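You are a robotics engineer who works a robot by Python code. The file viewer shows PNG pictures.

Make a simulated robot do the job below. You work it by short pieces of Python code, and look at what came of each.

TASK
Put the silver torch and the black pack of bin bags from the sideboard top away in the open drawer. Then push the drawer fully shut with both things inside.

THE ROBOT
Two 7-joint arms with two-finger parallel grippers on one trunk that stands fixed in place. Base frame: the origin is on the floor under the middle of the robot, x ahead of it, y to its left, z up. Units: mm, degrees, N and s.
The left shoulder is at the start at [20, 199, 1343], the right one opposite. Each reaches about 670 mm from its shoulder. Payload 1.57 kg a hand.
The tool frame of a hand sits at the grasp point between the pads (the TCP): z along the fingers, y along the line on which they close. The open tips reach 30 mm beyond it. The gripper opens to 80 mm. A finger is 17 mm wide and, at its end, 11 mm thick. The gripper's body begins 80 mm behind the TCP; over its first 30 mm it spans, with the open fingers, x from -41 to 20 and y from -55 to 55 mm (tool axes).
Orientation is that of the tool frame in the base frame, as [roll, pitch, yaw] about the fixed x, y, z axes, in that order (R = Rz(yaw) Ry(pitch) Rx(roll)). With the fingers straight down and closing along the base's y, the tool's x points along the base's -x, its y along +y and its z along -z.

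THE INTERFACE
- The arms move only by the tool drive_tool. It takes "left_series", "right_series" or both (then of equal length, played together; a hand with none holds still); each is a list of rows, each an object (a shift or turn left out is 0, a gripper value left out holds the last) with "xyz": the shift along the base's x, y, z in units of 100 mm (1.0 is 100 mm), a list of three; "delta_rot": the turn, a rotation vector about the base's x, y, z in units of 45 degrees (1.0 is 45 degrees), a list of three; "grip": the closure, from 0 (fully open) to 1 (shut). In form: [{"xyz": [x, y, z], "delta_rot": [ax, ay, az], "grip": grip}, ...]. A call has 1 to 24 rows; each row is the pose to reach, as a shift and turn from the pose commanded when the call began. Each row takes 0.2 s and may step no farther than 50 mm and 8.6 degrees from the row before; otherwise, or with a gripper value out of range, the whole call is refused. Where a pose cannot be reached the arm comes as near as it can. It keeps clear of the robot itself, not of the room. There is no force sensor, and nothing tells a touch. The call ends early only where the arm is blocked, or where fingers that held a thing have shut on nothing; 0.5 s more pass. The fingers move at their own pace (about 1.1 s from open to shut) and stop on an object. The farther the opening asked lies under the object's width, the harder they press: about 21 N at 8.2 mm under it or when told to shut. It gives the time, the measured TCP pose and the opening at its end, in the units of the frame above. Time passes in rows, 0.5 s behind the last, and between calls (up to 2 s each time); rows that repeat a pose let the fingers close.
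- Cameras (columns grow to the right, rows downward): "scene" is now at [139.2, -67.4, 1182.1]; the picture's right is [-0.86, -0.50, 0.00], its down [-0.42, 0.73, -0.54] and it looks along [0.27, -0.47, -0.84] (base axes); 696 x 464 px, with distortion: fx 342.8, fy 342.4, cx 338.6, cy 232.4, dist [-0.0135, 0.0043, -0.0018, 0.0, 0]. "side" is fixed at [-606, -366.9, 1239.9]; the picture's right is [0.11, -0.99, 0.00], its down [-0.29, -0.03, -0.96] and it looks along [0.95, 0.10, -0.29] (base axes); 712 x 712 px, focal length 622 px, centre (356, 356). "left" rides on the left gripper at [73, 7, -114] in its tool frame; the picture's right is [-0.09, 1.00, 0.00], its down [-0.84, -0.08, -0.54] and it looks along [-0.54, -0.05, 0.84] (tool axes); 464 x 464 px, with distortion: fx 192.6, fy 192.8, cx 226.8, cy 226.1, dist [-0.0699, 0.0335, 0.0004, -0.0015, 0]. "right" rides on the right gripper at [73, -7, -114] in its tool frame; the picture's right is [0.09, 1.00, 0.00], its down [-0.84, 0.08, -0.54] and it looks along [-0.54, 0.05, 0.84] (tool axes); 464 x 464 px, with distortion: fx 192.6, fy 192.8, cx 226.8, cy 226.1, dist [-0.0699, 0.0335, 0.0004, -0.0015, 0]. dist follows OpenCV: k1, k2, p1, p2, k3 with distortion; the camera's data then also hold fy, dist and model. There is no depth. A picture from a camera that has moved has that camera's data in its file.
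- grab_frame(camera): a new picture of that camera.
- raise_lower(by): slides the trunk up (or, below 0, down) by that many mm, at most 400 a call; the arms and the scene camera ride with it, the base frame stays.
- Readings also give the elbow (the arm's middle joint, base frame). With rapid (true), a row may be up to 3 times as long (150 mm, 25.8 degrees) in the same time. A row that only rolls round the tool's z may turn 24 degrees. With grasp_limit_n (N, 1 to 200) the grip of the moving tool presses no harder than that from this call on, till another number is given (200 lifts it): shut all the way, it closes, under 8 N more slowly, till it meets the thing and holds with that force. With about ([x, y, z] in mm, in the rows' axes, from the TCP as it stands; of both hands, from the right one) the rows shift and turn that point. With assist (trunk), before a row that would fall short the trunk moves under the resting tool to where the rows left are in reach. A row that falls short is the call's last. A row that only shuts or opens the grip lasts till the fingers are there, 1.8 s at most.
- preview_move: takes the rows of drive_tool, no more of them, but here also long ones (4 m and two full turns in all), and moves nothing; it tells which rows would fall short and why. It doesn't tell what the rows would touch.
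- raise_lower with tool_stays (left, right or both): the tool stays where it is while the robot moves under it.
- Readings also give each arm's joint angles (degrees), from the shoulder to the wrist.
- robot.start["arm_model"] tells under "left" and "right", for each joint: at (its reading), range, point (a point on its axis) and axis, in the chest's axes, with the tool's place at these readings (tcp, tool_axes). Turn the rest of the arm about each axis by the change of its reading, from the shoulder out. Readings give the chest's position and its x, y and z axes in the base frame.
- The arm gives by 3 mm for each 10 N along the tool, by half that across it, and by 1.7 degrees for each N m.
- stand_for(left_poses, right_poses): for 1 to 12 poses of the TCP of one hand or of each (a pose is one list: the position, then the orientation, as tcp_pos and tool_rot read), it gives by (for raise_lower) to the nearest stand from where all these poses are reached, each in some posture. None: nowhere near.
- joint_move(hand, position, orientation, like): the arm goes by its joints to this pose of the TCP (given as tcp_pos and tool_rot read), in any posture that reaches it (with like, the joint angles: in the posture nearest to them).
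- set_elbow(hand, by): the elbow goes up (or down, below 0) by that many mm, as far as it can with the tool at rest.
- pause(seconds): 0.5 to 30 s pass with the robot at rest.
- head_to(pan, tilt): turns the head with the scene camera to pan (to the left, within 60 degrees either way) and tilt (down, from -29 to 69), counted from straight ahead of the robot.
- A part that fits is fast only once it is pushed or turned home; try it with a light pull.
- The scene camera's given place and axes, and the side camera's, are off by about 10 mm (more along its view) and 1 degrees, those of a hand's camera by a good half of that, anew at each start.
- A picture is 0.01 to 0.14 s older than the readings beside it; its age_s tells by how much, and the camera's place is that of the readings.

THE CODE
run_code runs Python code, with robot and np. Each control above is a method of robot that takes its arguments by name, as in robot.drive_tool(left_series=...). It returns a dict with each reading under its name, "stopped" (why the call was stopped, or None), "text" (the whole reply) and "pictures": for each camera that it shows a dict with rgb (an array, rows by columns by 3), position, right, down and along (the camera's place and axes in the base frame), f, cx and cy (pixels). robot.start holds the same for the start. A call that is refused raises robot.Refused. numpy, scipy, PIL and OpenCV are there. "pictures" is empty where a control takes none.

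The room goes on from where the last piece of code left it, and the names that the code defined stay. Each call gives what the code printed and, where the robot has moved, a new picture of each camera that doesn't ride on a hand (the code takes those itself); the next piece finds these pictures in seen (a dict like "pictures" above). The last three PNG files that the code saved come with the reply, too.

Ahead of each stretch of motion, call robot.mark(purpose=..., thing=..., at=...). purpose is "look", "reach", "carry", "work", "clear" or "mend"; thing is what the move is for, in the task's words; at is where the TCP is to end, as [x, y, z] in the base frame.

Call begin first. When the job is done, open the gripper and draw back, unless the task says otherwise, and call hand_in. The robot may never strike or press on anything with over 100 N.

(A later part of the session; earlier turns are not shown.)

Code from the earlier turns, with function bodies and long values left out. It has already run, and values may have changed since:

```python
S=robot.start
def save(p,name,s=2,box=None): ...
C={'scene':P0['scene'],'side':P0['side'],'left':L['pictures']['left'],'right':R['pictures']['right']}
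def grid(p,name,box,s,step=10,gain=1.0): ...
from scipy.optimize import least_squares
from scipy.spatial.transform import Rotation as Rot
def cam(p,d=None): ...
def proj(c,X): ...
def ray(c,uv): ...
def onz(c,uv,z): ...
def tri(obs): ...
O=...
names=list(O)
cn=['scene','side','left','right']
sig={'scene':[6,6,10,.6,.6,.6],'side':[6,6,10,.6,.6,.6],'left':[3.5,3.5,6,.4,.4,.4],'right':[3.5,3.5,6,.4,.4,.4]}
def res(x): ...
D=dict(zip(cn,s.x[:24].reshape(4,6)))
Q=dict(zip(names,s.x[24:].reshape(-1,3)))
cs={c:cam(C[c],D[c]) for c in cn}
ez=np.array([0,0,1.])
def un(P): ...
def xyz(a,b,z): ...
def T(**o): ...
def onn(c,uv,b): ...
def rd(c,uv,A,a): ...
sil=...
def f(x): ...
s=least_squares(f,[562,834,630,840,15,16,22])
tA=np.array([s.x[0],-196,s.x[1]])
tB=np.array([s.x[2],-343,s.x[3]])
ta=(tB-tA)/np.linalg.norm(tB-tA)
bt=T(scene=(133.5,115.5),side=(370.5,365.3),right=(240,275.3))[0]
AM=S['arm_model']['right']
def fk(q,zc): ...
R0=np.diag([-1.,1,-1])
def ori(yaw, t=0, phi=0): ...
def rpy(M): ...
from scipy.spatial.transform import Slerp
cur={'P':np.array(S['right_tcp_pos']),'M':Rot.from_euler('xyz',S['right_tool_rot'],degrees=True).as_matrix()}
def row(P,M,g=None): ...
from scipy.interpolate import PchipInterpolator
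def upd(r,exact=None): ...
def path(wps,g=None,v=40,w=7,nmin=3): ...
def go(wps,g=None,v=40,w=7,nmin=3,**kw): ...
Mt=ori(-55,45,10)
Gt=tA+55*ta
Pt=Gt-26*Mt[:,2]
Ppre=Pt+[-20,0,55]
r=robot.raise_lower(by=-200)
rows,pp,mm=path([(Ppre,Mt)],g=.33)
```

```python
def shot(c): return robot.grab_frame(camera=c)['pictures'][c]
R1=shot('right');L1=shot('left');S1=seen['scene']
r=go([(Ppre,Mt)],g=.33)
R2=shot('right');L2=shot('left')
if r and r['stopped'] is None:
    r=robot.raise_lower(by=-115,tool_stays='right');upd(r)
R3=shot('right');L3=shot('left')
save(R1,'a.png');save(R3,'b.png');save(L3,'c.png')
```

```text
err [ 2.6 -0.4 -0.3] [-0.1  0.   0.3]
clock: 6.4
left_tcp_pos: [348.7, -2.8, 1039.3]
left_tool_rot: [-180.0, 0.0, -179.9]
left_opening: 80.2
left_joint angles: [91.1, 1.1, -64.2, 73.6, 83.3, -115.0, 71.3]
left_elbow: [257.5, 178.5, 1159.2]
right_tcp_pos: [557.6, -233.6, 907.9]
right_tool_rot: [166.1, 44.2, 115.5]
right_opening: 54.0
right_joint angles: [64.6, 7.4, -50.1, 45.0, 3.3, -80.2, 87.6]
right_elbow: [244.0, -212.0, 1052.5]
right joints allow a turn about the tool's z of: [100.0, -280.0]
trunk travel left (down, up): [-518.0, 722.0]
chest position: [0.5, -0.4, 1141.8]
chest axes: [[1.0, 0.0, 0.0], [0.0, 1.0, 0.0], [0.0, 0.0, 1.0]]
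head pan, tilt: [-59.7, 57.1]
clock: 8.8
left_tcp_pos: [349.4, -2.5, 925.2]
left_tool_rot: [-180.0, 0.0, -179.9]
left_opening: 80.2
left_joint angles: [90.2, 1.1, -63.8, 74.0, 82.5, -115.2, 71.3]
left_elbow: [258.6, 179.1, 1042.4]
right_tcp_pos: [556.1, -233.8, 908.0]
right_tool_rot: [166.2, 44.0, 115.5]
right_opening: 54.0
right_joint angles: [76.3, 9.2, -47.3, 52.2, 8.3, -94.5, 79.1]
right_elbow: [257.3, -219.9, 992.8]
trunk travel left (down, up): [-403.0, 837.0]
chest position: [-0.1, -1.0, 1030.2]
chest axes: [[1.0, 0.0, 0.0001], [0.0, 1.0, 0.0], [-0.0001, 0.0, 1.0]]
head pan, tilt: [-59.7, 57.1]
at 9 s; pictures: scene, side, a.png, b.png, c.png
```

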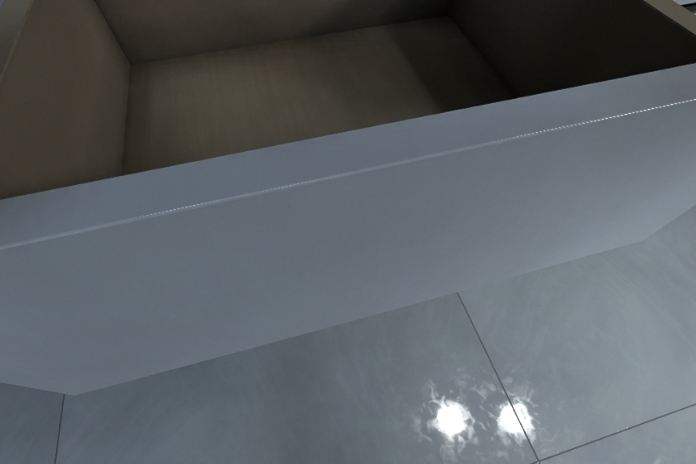

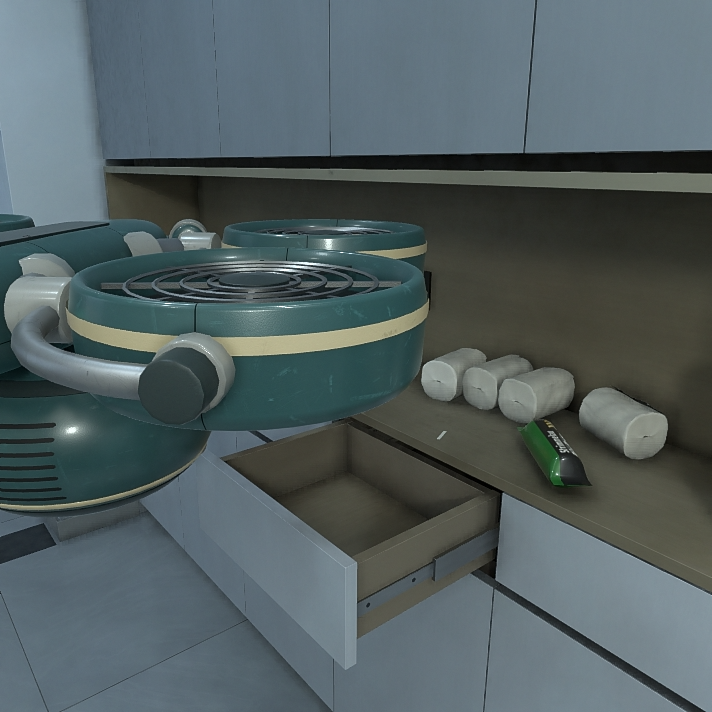

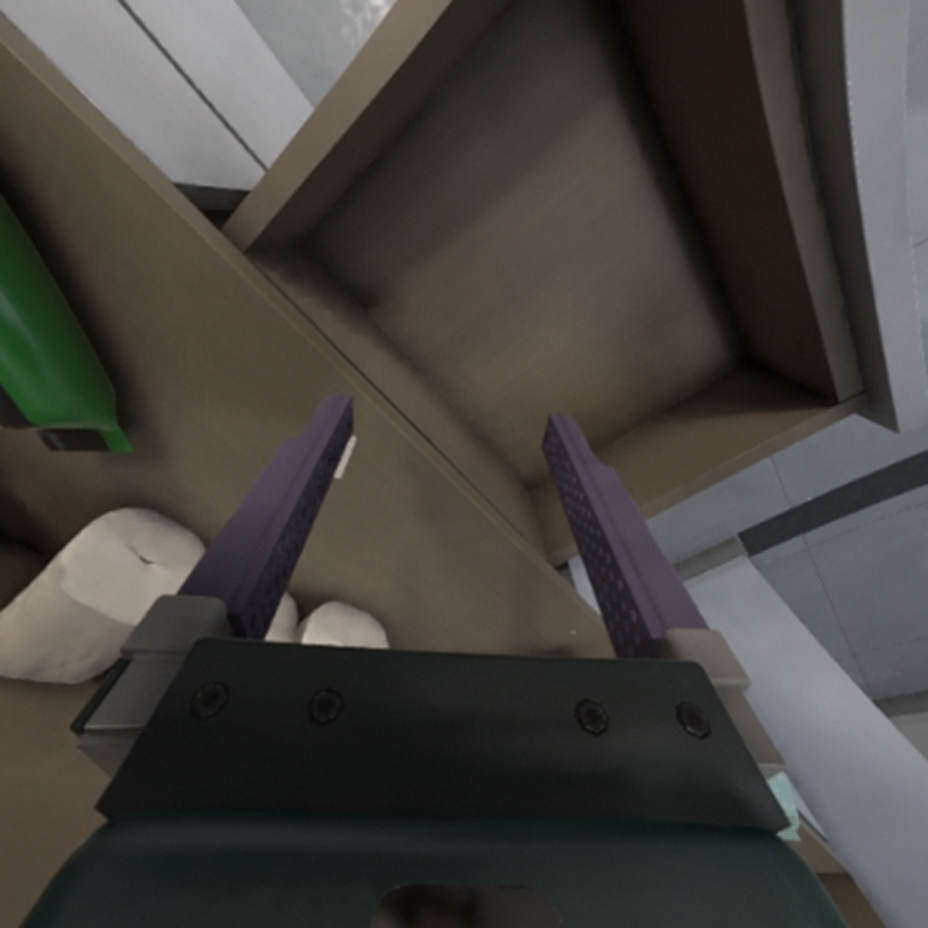

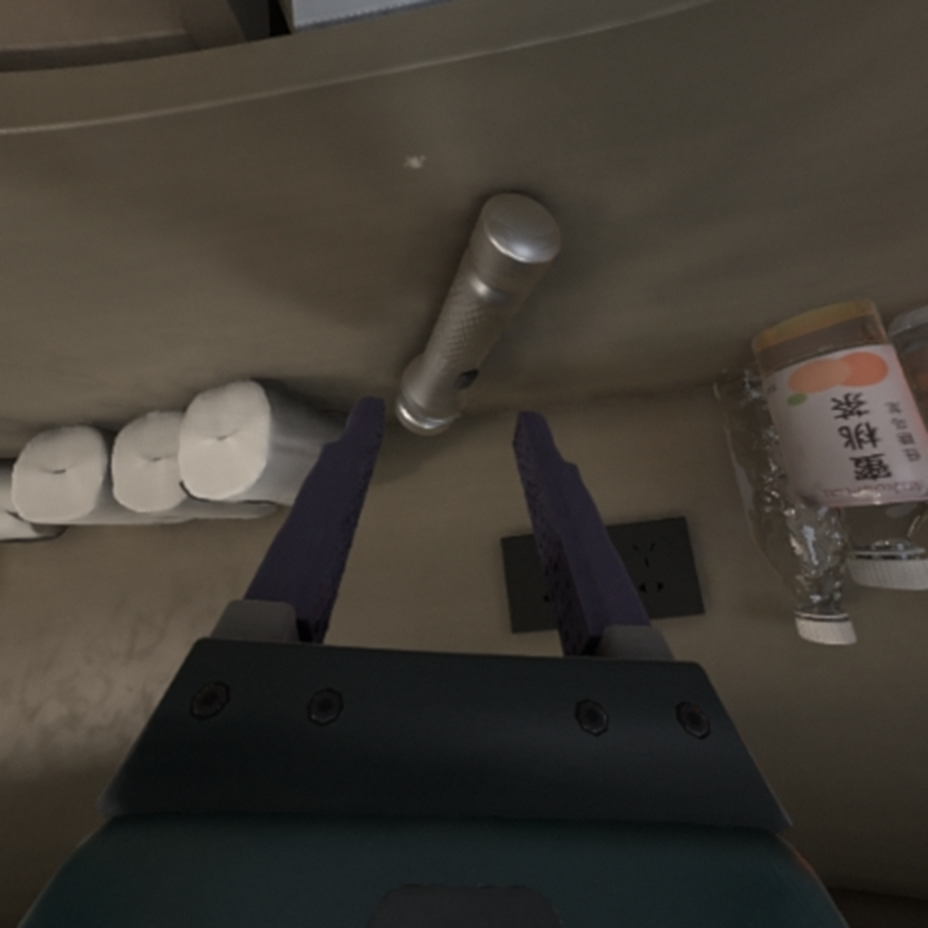

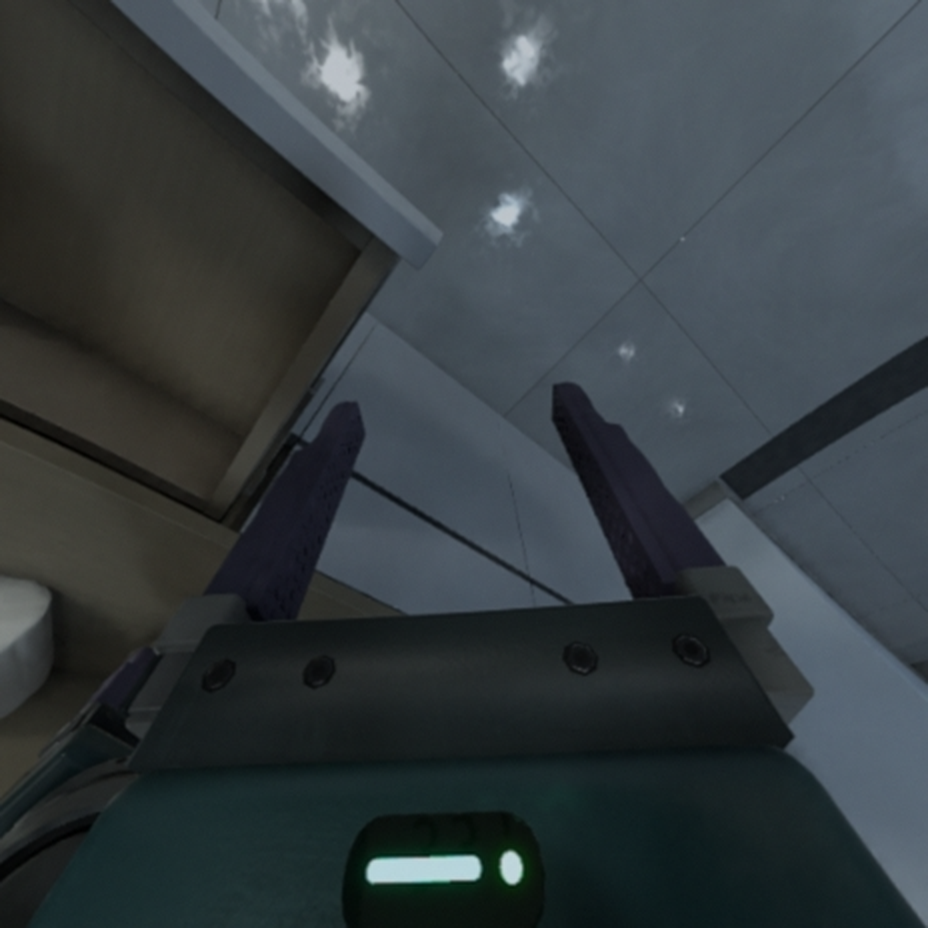

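```python
V={'scene':(C['scene'],0),'side':(C['side'],1),'left':(C['left'],2),'right':(C['right'],3),'R1':(R1,3),'R3':(R3,3),'L3':(L3,2),'S1':(S1,0)}
add={'R1':dict(crumb=(286.3,315.8),stripA=(176.3,218.3),stripB=(168.8,238.3),h3=(72.8,279.8),pGF=(66.3,225.3),pBF=(24.8,224.8),iTFL=(418.8,200.8),fTIL=(449.3,216.3),iBBL=(264.3,243.8)),
'R3':dict(crumb=(207.3,80.3),h1=(111.3,218.3),h2=(77.8,229.3),h3=(28.8,234.8)),
'L3':dict(fTOL=(221.3,117.3),fTIL=(208.8,134.3),iTFL=(178.8,124.8),iTBL=(103.8,249.8)),
'S1':dict(crumb=(43.5,35.5),fTOL=(29,387),fTOR=(682,212),fTIR=(665,194),iTBL=(135,75),iTFL=(121,320),iTFR=(588,204),iBBL=(178,148),iBBR=(427,100),fBOL=(160,410),fBOR=(560,295))}
for v,dd in add.items():
    for k,uv in dd.items(): O[k][v]=uv
M00=Rot.from_euler('xyz',S['right_tool_rot'],degrees=True).as_matrix();P00=np.array(S['right_tcp_pos'])
tips=[((8.5,-40,30),(175.5,198)),((-8.5,-40,30),(176,215)),((8.5,40,30),(274.5,206.5)),((-8.5,40,30),(270.5,223))]
def res(x):
    D=x[:24].reshape(4,6);X=x[24:].reshape(-1,3);cs={v:cam(p,D[i]) for v,(p,i) in V.items()}
    r=[(D[i]/sig[c]) for i,c in enumerate(cn)]
    for nn,P in zip(names,X):
        for c,uv in O[nn].items(): r.append((proj(cs[c],P)[0]-uv)/.7)
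    for p,uv in tips: r.append((proj(cs['right'],P00+M00@p)[0]-uv)/1.5)
    Q=dict(zip(names,X))
    r.append(np.array([Q['stripA'][2]-Q['crumb'][2],Q['stripB'][2]-Q['crumb'][2],Q['fTOL'][2]-Q['fTOR'][2],Q['fBOL'][2]-Q['fBOR'][2],*(Q['fTOL']-Q['fBOL'])[:2],*(Q['fTOR']-Q['fBOR'])[:2],Q['iTBL'][2]-Q['iTFL'][2],Q['iTFR'][2]-Q['iTFL'][2]])/.7)
    return np.concatenate(r)
s=least_squares(res,np.r_[np.concatenate([D[c] for c in cn]),np.array([Q[k] for k in names]).ravel()],loss='soft_l1',max_nfev=40)
D=dict(zip(cn,s.x[:24].reshape(4,6)));Q=dict(zip(names,s.x[24:].reshape(-1,3)))
cs={v:cam(p,D[cn[i]]) for v,(p,i) in V.items()}
print(D,s.cost)
for k in names: print(k,Q[k],un(Q[k]),[np.round(np.linalg.norm(proj(cs[c],Q[k])[0]-uv),1).item() for c,uv in O[k].items()])
print([proj(cs['right'],P00+M00@p)[0]-uv for p,uv in tips])
grid(R3,'a.png',(170,65,300,230),8,step=5,gain=1.6)
```

```text
{'scene': array([-2. , -3.7, -3.1, -1.3,  0. ,  0.6]), 'side': array([ 0.6, -5.4, -1. , -0. ,  0.3, -0.3]), 'left': array([-2.3,  2.8,  0.5,  0.3, -0.2,  0.3]), 'right': array([-1.1, -4.5, -0.4,  0.1,  0.5, -0.3])} 41.4704926748724
stripA [ 333.7 -404.9  818.9] [-51.6 522.1 818.9] [0.2, 0.3, 0.5, 0.5, 0.5]
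stripB [ 367.5 -417.1  818.6] [-36.4 554.7 818.6] [0.1, 0.3, 0.1, 0.2, 0.3]
crumb [ 529.3 -205.9  818.6] [227.4 520.4 818.6] [0.7, 0.7, 0.4, 0.6, 0.3, 1.1]
h1 [ 510.5 -407.   857.2] [ 71.6 648.9 857.2] [0.1, 0.1, 0.0]
h2 [ 477.4 -479.7  857.6] [ -3.3 676.8 857.6] [0.1, 0.1, 0.8, 0.2]
h3 [ 420.5 -539.   857.2] [-85.4 678.3 857.2] [0.4, 0.3, 0.7, 1.8, 0.4, 0.9]
fTOL [290.6  -8.8 798.3] [198.8 212.1 798.3] [0.4, 0.8, 0.2, 5.0, 0.2]
fTIL [303.5 -20.5 797.7] [199.6 229.6 797.7] [0.2, 0.2, 1.2, 0.2, 0.5]
fTOR [   8.2 -292.7  798.5] [-201.7  212.3  798.5] [0.1, 0.4, 0.5]
fTIR [  19.4 -304.4  798.8] [-202.   228.4  798.8] [1.3, 0.0, 0.5]
fBOL [290.7  -8.7 650.9] [199.  212.2 650.9] [1.1, 1.0, 0.5]
fBOR [   8.3 -292.4  650.8] [-201.4  212.1  650.8] [0.3, 0.2, 0.6]
pGF [ 341.6 -529.9  843.4] [-134.7  615.9  843.4] [0.4, 0.2, 0.5, 1.3, 0.3]
pBF [ 347.4 -580.6  841.1] [-166.5  655.8  841.1] [1.0, 0.7, 0.5, 0.6]
pGN [ 153.6 -552.1  842.9] [-282.9  498.3  842.9] [0.5, 0.2, 0.3]
pBN [ 160.7 -602.2  841.7] [-313.5  538.7  841.7] [0.1, 0.4, 0.3]
iTBL [ 473.8 -237.7  778.2] [165.7 503.5 778.2] [0.6, 0.2, 0.6, 0.7]
iTFL [291.5 -55.9 778.1] [166.  246.1 778.1] [0.4, 1.0, 0.7, 0.2, 1.1, 0.4]
iTFR [  55.7 -291.6  778.1] [-167.4  245.2  778.1] [0.7, 1.2, 0.4]
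iBBL [ 471.4 -238.3  679.3] [163.6 502.3 679.3] [1.0, 0.5, 0.7, 1.1, 0.2]
iBBR [ 237.4 -479.6  676. ] [-172.5  506.6  676. ] [0.7, 0.5, 0.2]
[array([ 0.9, -0.7]), array([1.1, 0.6]), array([-0.7, -0.1]), array([-1.2,  0.6])]
at 9 s; pictures: a.png
```

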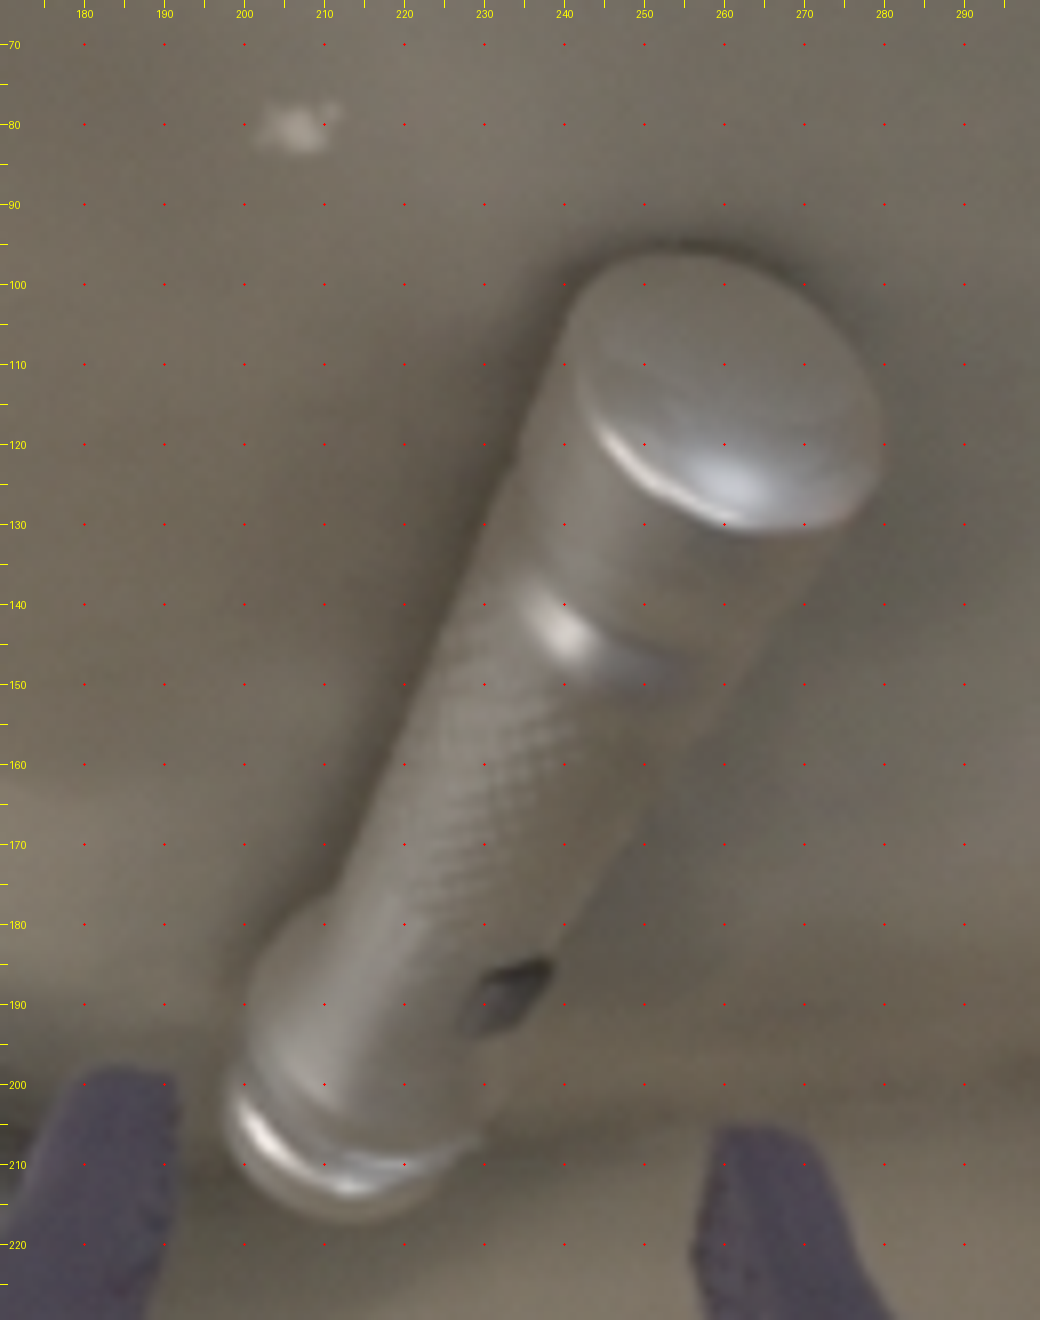

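```python
ZT=818.7
sil+=[('R3',uv,0) for uv in [(222.5,149),(218.5,160),(212.5,174),(255,158),(247.5,170),(241,180)]]+[('R3',uv,1) for uv in [(239.5,107),(234.5,120),(276,130),(269,140)]]+[('R3',uv,2) for uv in [(198,202),(229.5,207)]]
def f(x):
    A=np.array([x[0],-196,x[1]]);B=np.array([x[2],-343,x[3]]);a=(B-A)/np.linalg.norm(B-A)
    return [(rd(cs[c],uv,A,a)-x[4+k])*(2.5 if c=='R3' else 1) for c,uv,k in sil]+[(A+5*a)[2]-x[5]-ZT,(B-20*a)[2]-x[6]-ZT]
s=least_squares(f,[562,834,630,840,15,16,22]);print(s.x,s.fun)
tA=np.array([s.x[0],-196,s.x[1]]);tB=np.array([s.x[2],-343,s.x[3]]);ta=(tB-tA)/np.linalg.norm(tB-tA);print(np.degrees(np.arctan2(ta[1],ta[0])))
bt=T(scene=(133.5,115.5),side=(370.5,365.3),R3=(233.3,188.8));print(bt);bt=bt[0];print('button',(bt-tA)@ta,bt-tA-((bt-tA)@ta)*ta)
b0=T(scene=(131.5,119),side=(366,365.5),R3=(235.5,186))[0];print('button near end',(b0-tA)@ta)
tl=T(scene=(119,167.5),side=(329,378),R3=(260.5,113));print(tl,(tl[0]-tA)@ta)
print('head end',(onz(cs['side'],(407.5,369),841)-tA)@ta,(onz(cs['right'],(213.3,275),841)-tA)@ta)
Gt=tA+55*ta;Pt=Gt-26*Mt[:,2];print(Gt,Pt,np.linalg.norm(Pt-210*Mt[:,2]-[20,-199.9,1030]))
for x in (8.5,-8.5):
  for y in (-38,-27,27,38):
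    p=Pt+Mt@[x,y,30];print(x,y,p,round((p-tA)@ta,1),round((p-tA)@np.cross(ez,ta),1))
print('cam',Pt+Mt@[98,-7,-128],un(Pt+Mt@[98,-7,-128]))
rows,pp,mm=path([(Pt+[-5,0,26],Mt),(Pt,Mt)],v=14);print(pp,robot.preview_move(right_series=rows)['text'])
```

```text
[564.9 833.5 630.9 840.   14.8  14.9  21.9] [ 0.6  1.6  1.7 -0.3 -0.3 -0.3  0.  -1.4 -1.5 -1.9  0.3  0.  -1.   0.2
 -0.4 -0.4 -0.7 -1.2 -0.8  0.1  0.8  0.7  0.6  0.7 -1.8  0.2  1.   0.5
  2.1 -1.9 -0.7 -0.1 -0.4 -0.6  1.1  0.9 -1.4  1.9  0.1 -1.4]
-65.81941976000738
(array([ 604.6, -271.4,  852.3]), array([234.1, 620. , 852.3]), [0.6, 0.2, 0.5])
button 85.71924555804326 [ 4.6  2.7 15.4]
button near end 76.11900751907892
(array([ 560.8, -193.3,  837.3]), array([258.6, 533.8, 837.3]), [1.3, 0.8, 0.4]) -4.032359380363126
head end 161.96512363092947 161.63127799920085
[ 587.4 -246.1  835.7] [ 574.3 -232.9  853.8] 455.01004415931834
8.5 -38 [ 556.2 -264.1  820.4] 58.0 -35.8
8.5 -27 [ 565.1 -257.9  822.3] 56.0 -25.2
8.5 27 [ 608.6 -227.4  831.7] 46.4 27.0
8.5 38 [ 617.5 -221.2  833.6] 44.5 37.6
-8.5 -38 [ 561.4 -275.2  832.3] 70.7 -35.6
-8.5 -27 [ 570.3 -268.9  834.2] 68.7 -25.0
-8.5 27 [ 613.8 -238.4  843.5] 59.1 27.2
-8.5 38 [ 622.7 -232.2  845.4] 57.1 37.8
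cam [ 473.9 -108.1  873.5] [257.7 412.2 873.5]
[[ 558.9 -233.6  903.4]
 [ 563.9 -233.2  894.1]
 [ 568.6 -232.9  882. ]
 [ 571.9 -232.9  869.5]
 [ 573.7 -232.9  859.1]
 [ 574.3 -232.9  853.8]] every row is in reach
at 9 s; pictures: scene, side
```

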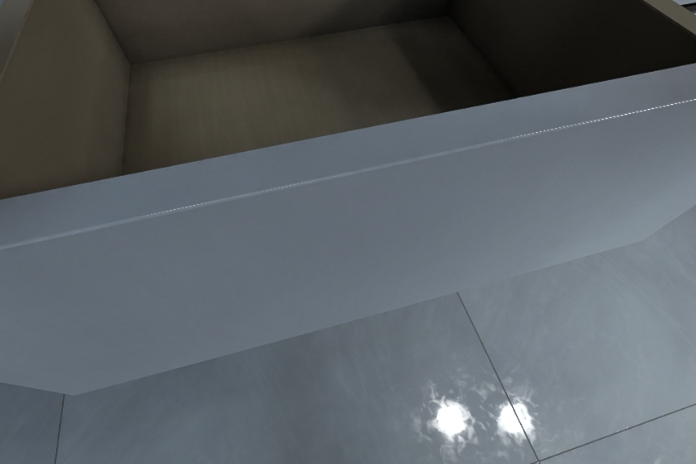

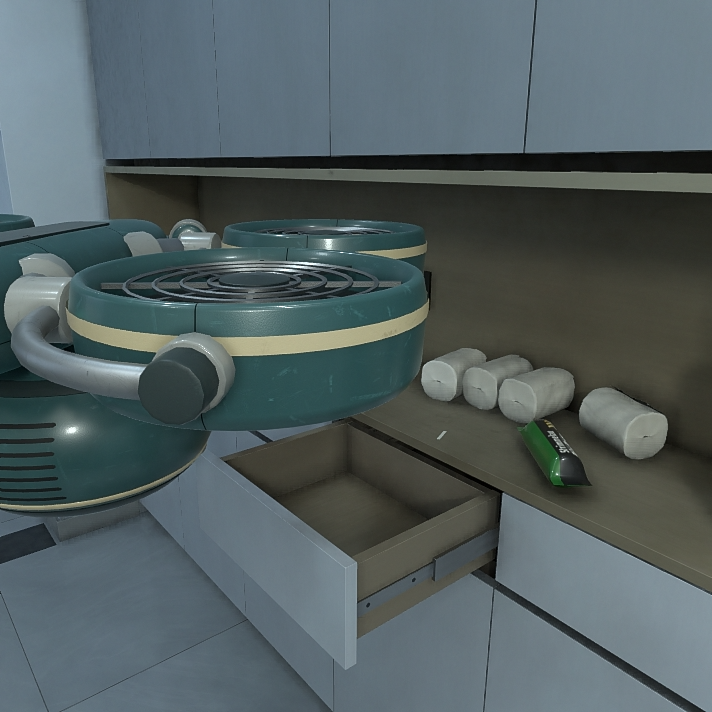

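```python
robot.mark(purpose='reach',thing='silver torch',at=Pt.tolist())
r=go([(Pt+[-5,0,26],Mt),(Pt,Mt)],v=14)
R4=shot('right');grid(R4,'a.png',(130,130,330,330),5,gain=1.6)
```

```text
err [ 0.5 -0.6 -1.1] [-0.   0.1 -0.3]
clock: 10.4
left_tcp_pos: [349.4, -2.5, 924.7]
left_tool_rot: [-180.0, 0.0, -179.9]
left_opening: 80.2
left_joint angles: [90.1, 1.1, -63.8, 74.0, 82.4, -115.1, 71.3]
left_elbow: [258.6, 179.1, 1042.4]
right_tcp_pos: [574.8, -233.5, 852.7]
right_tool_rot: [166.2, 44.1, 115.0]
right_opening: 54.0
right_joint angles: [75.8, 2.3, -48.5, 32.2, 5.5, -79.3, 82.1]
right_elbow: [257.0, -189.1, 989.7]
right joints allow a turn about the tool's z of: [100.0, -270.0]
trunk travel left (down, up): [-403.0, 837.0]
chest position: [-0.1, -1.0, 1030.2]
chest axes: [[1.0, 0.0, 0.0], [0.0, 1.0, 0.0], [0.0, 0.0, 1.0]]
head pan, tilt: [-59.7, 57.1]
at 10 s; pictures: scene, side, a.png
```

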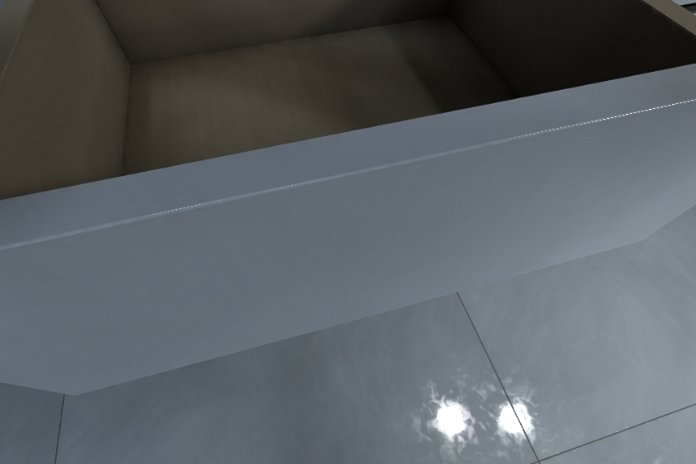

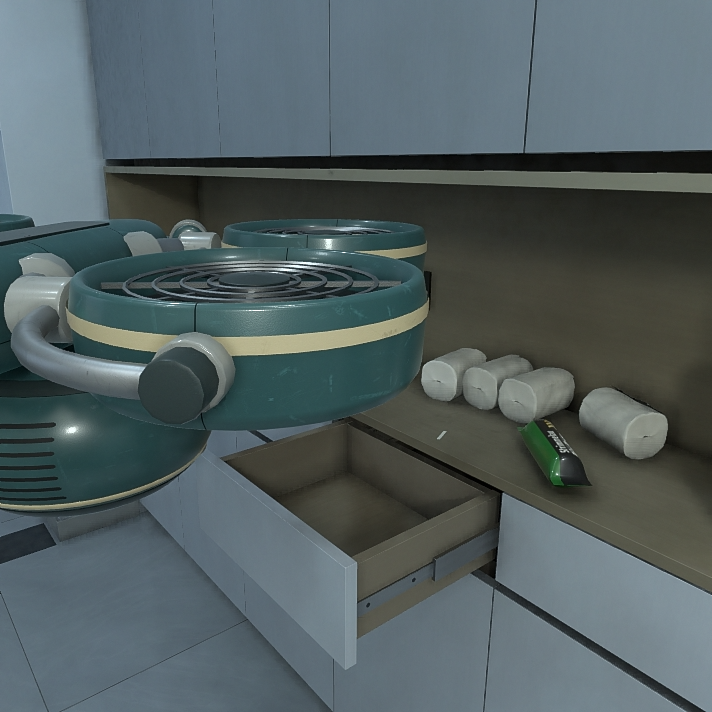

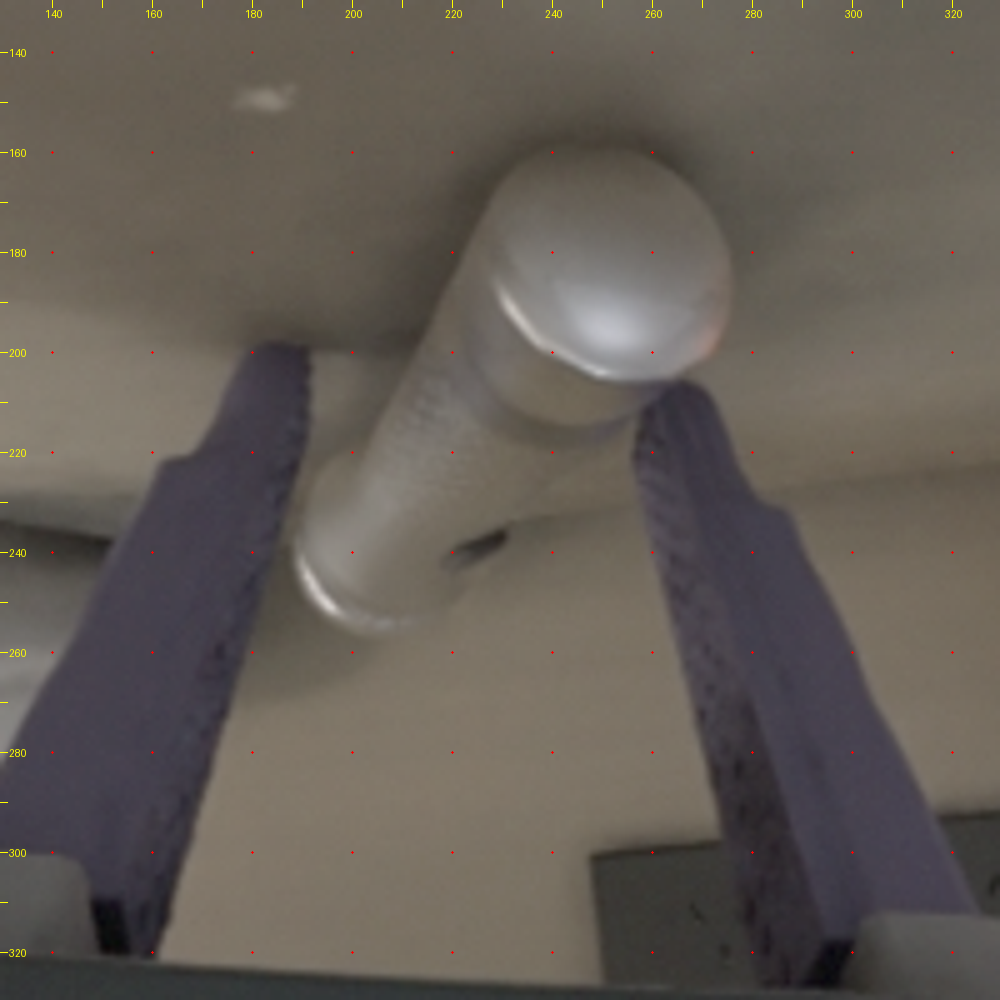

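```python
def grip(g,**kw):
    e=(cur['P'].copy(),cur['M'].copy())
    r=robot.drive_tool(right_series=[{'grip':g}],**kw);upd(r,e);return r
r=grip(1.0)
R5=shot('right');grid(R5,'a.png',(130,130,330,330),5,gain=1.6)
```

```text
err [ 0.5 -0.4  0.9] [ 0.   0.1 -0.2]
clock: 11.7
left_tcp_pos: [349.8, -2.5, 923.1]
left_tool_rot: [-180.0, 0.0, -179.9]
left_opening: 80.2
left_joint angles: [90.1, 1.1, -63.8, 74.1, 82.4, -115.1, 71.3]
left_elbow: [258.6, 179.1, 1042.4]
right_tcp_pos: [574.8, -233.3, 854.7]
right_tool_rot: [166.1, 44.1, 115.0]
right_opening: 28.4
right_joint angles: [75.6, 2.7, -48.4, 33.1, 5.5, -79.8, 82.1]
right_elbow: [257.4, -188.6, 986.4]
right joints allow a turn about the tool's z of: [100.0, -270.0]
trunk travel left (down, up): [-403.0, 837.0]
chest position: [-0.0, -1.1, 1030.3]
chest axes: [[1.0, 0.0, 0.0001], [0.0, 1.0, -0.0001], [-0.0001, 0.0001, 1.0]]
head pan, tilt: [-59.7, 57.1]
at 12 s; pictures: scene, side, a.png
```

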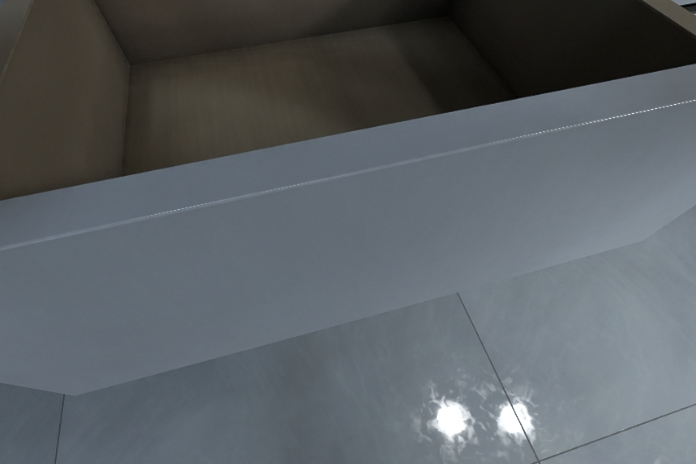

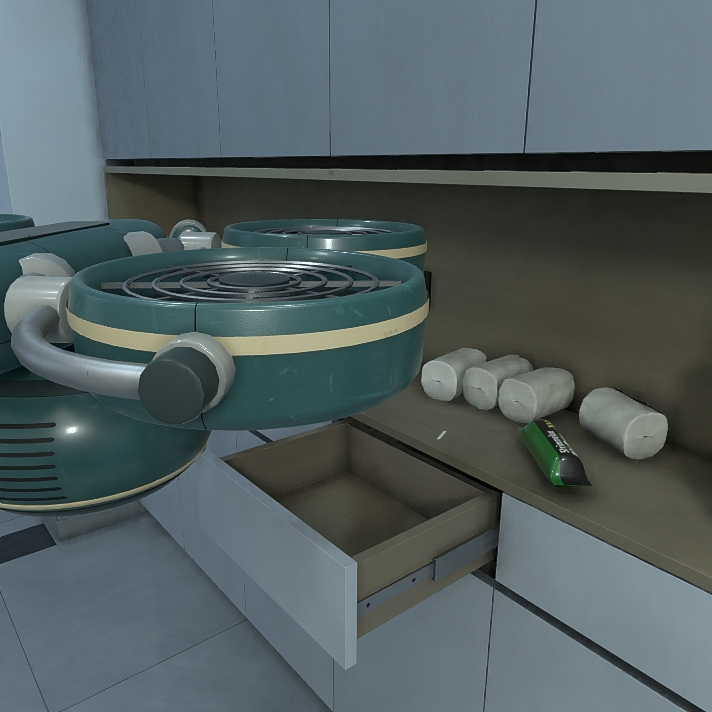

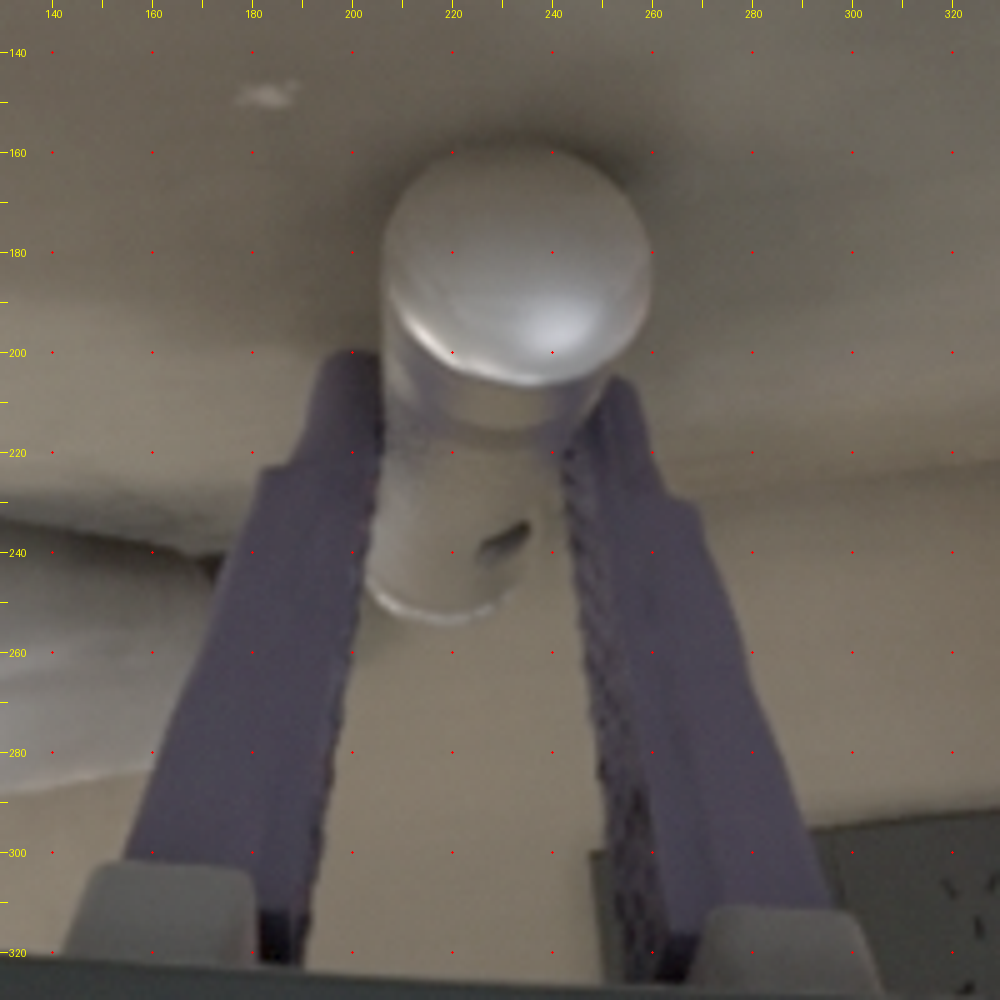

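```python
Mp=ori(20,45,0);Gp=xyz(30,405,679+18);Pp=Gp-26*Mp[:,2]
robot.mark(purpose='carry',thing='silver torch',at=Pp.tolist())
r=robot.raise_lower(by=90);upd(r)
R6=shot('right');grid(R6,'a.png',(130,130,330,330),5,gain=1.6)
L6=shot('left');save(L6,'b.png')
```

```text
clock: 13.6
left_tcp_pos: [348.8, -2.5, 1013.6]
left_tool_rot: [179.9, 0.0, -179.9]
left_opening: 80.2
left_joint angles: [91.0, 1.0, -63.9, 73.6, 83.1, -115.3, 71.3]
left_elbow: [258.5, 181.5, 1131.2]
right_tcp_pos: [574.5, -233.6, 942.4]
right_tool_rot: [166.1, 44.1, 115.1]
right_opening: 28.4
right_joint angles: [75.9, 3.3, -49.7, 34.1, 6.8, -80.5, 82.3]
right_elbow: [257.3, -192.7, 1073.8]
trunk travel left (down, up): [-493.0, 747.0]
chest position: [-0.4, 0.4, 1116.8]
chest axes: [[1.0, 0.0, -0.0003], [0.0, 1.0, 0.0001], [0.0003, -0.0001, 1.0]]
head pan, tilt: [-59.7, 57.1]
at 14 s; pictures: scene, side, a.png, b.png
```

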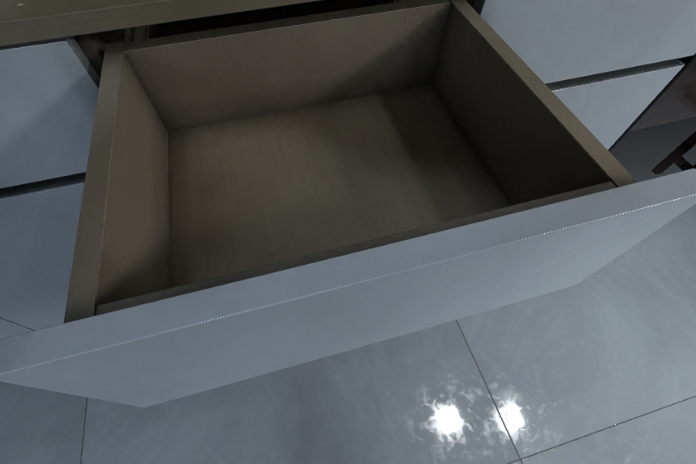

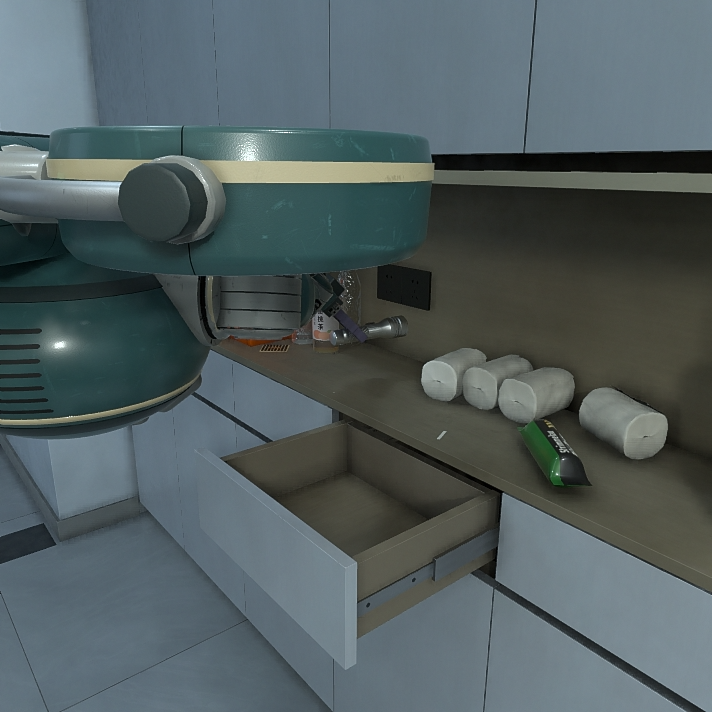

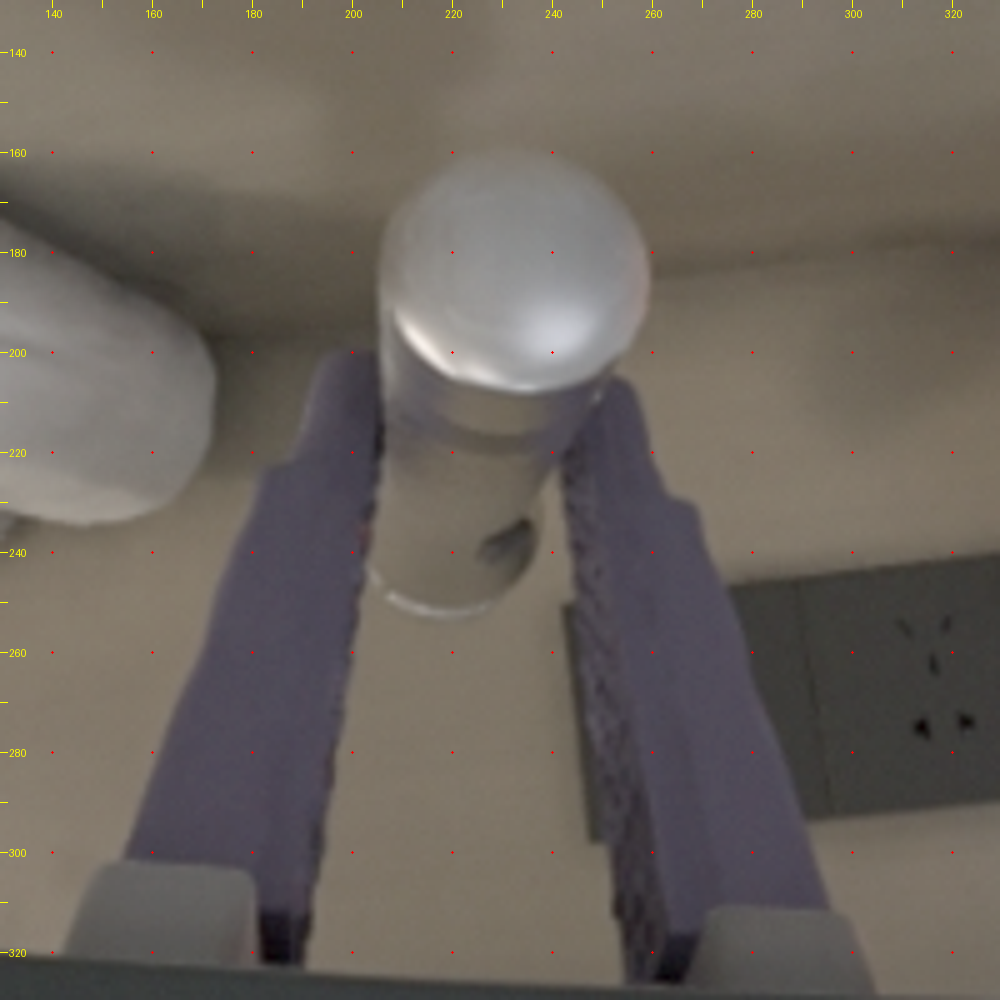

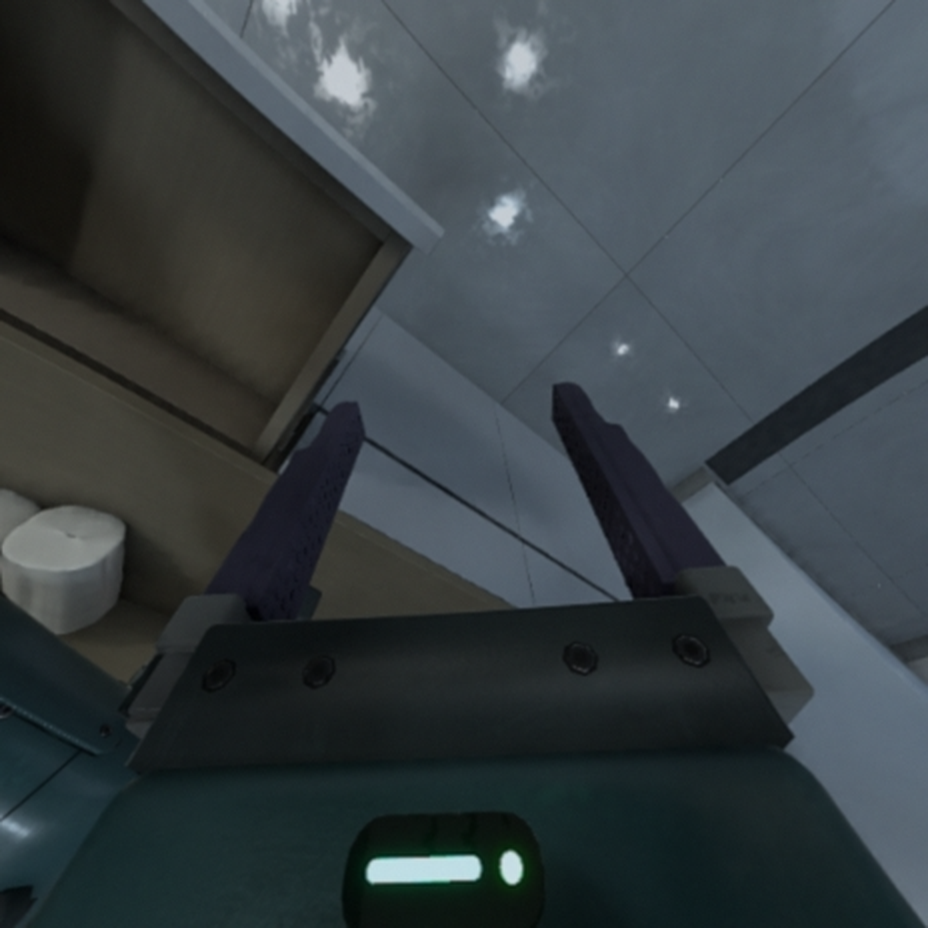

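```python
def pg(a,b,z,yaw,t=45,phi=0):
    M=ori(yaw,t,phi);return (xyz(a,b,z)-26*M[:,2],M)
Pp,Mp=pg(32,418,699,25)
wps=[pg(135,485,912,-18,45,5),pg(42,422,868,22),pg(32,418,830,25),pg(32,418,785,25)]
rows,pp,mm=path(wps,v=34,w=6)
at=np.array([-1,0,1])/2**.5
for p,m in zip(pp,mm): print(un(p+m@([0,0,26]+107*at)),un(p+m@[98,-7,-128]),un(p-210*m[:,2]))
robot.mark(purpose='carry',thing='silver torch',at=Pp.tolist())
r=go(wps,v=34,w=6)
R7=shot('right');save(R7,'a.png');L7=shot('left');save(L7,'b.png')
```

```text
[218.  689.8 924.3] [245.5 405.6 962. ] [ 229.6  414.6 1088.6]
[213.1 677.5 924.2] [221.1 392.  961.3] [ 207.   401.9 1088.1]
[207.3 662.  923.5] [190.9 376.8 960.1] [ 179.2  387.6 1087.1]
[201.9 646.4 922.2] [161.2 363.6 958.6] [ 151.9  375.1 1085.7]
[196.8 630.8 920.3] [132.1 352.6 956.9] [ 125.3  364.5 1084.1]
[192.2 615.2 918.1] [103.9 343.5 955. ] [  99.7  355.7 1082.4]
[188.  599.6 915.5] [ 76.8 336.6 953.1] [  75.1  348.8 1080.5]
[184.2 584.1 912.7] [ 51.  331.6 951.3] [  51.9  343.7 1078.7]
[180.5 568.8 910.3] [ 26.2 328.6 948.5] [  29.1  339.6 1076. ]
[175.8 553.6 907.8] [  1.5 327.4 945.3] [   6.3  337.  1072.8]
[170.4 538.5 904.6] [-22.7 328.1 941.7] [ -16.1  336.2 1069.3]
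[164.6 523.7 900.4] [-45.9 330.5 937.5] [ -37.7  336.9 1065. ]
[158.5 509.  895.2] [-67.7 334.6 932.4] [ -58.1  339.3 1059.9]
[152.4 494.7 888.6] [-87.8 340.3 926.3] [ -76.9  343.  1053.8]
[146.7 480.8 880.5] [-105.8  347.6  918.9] [ -93.8  348.2 1046.3]
[141.5 467.2 870.6] [-121.3  356.2  910. ] [-108.4  354.7 1037.3]
[134.5 458.4 849.8] [-133.5  360.5  889.3] [-120.4  358.1 1016.6]
[132.5 454.8 819.4] [-137.7  363.2  859. ] [-124.7  360.5  986.3]
[132.5 454.8 796.6] [-137.7  363.2  836.2] [-124.7  360.5  963.5]
[132.5 454.8 785. ] [-137.7  363.2  824.6] [-124.7  360.5  951.9]
err [0.8 0.8 1.1] [0.2 0.1 0.2]
clock: 18.9
left_tcp_pos: [348.7, -3.4, 1014.3]
left_tool_rot: [-180.0, 0.0, -179.9]
left_opening: 80.2
left_joint angles: [90.9, 1.0, -64.0, 73.6, 83.0, -115.2, 71.2]
left_elbow: [258.2, 178.9, 1131.1]
right_tcp_pos: [303.0, -279.2, 804.5]
right_tool_rot: [179.7, 45.0, -155.0]
right_opening: 28.4
right_joint angles: [-37.2, 52.2, 14.5, 123.6, 57.7, -40.5, -11.0]
right_elbow: [-45.4, -392.2, 990.4]
right joints allow a turn about the tool's z of: [230.0, -230.0]
trunk travel left (down, up): [-493.0, 747.0]
chest position: [-1.3, 0.1, 1117.6]
chest axes: [[1.0, 0.0, -0.0002], [0.0, 1.0, 0.0], [0.0002, 0.0, 1.0]]
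head pan, tilt: [-59.7, 57.1]
at 19 s; pictures: scene, side, a.png, b.png
```

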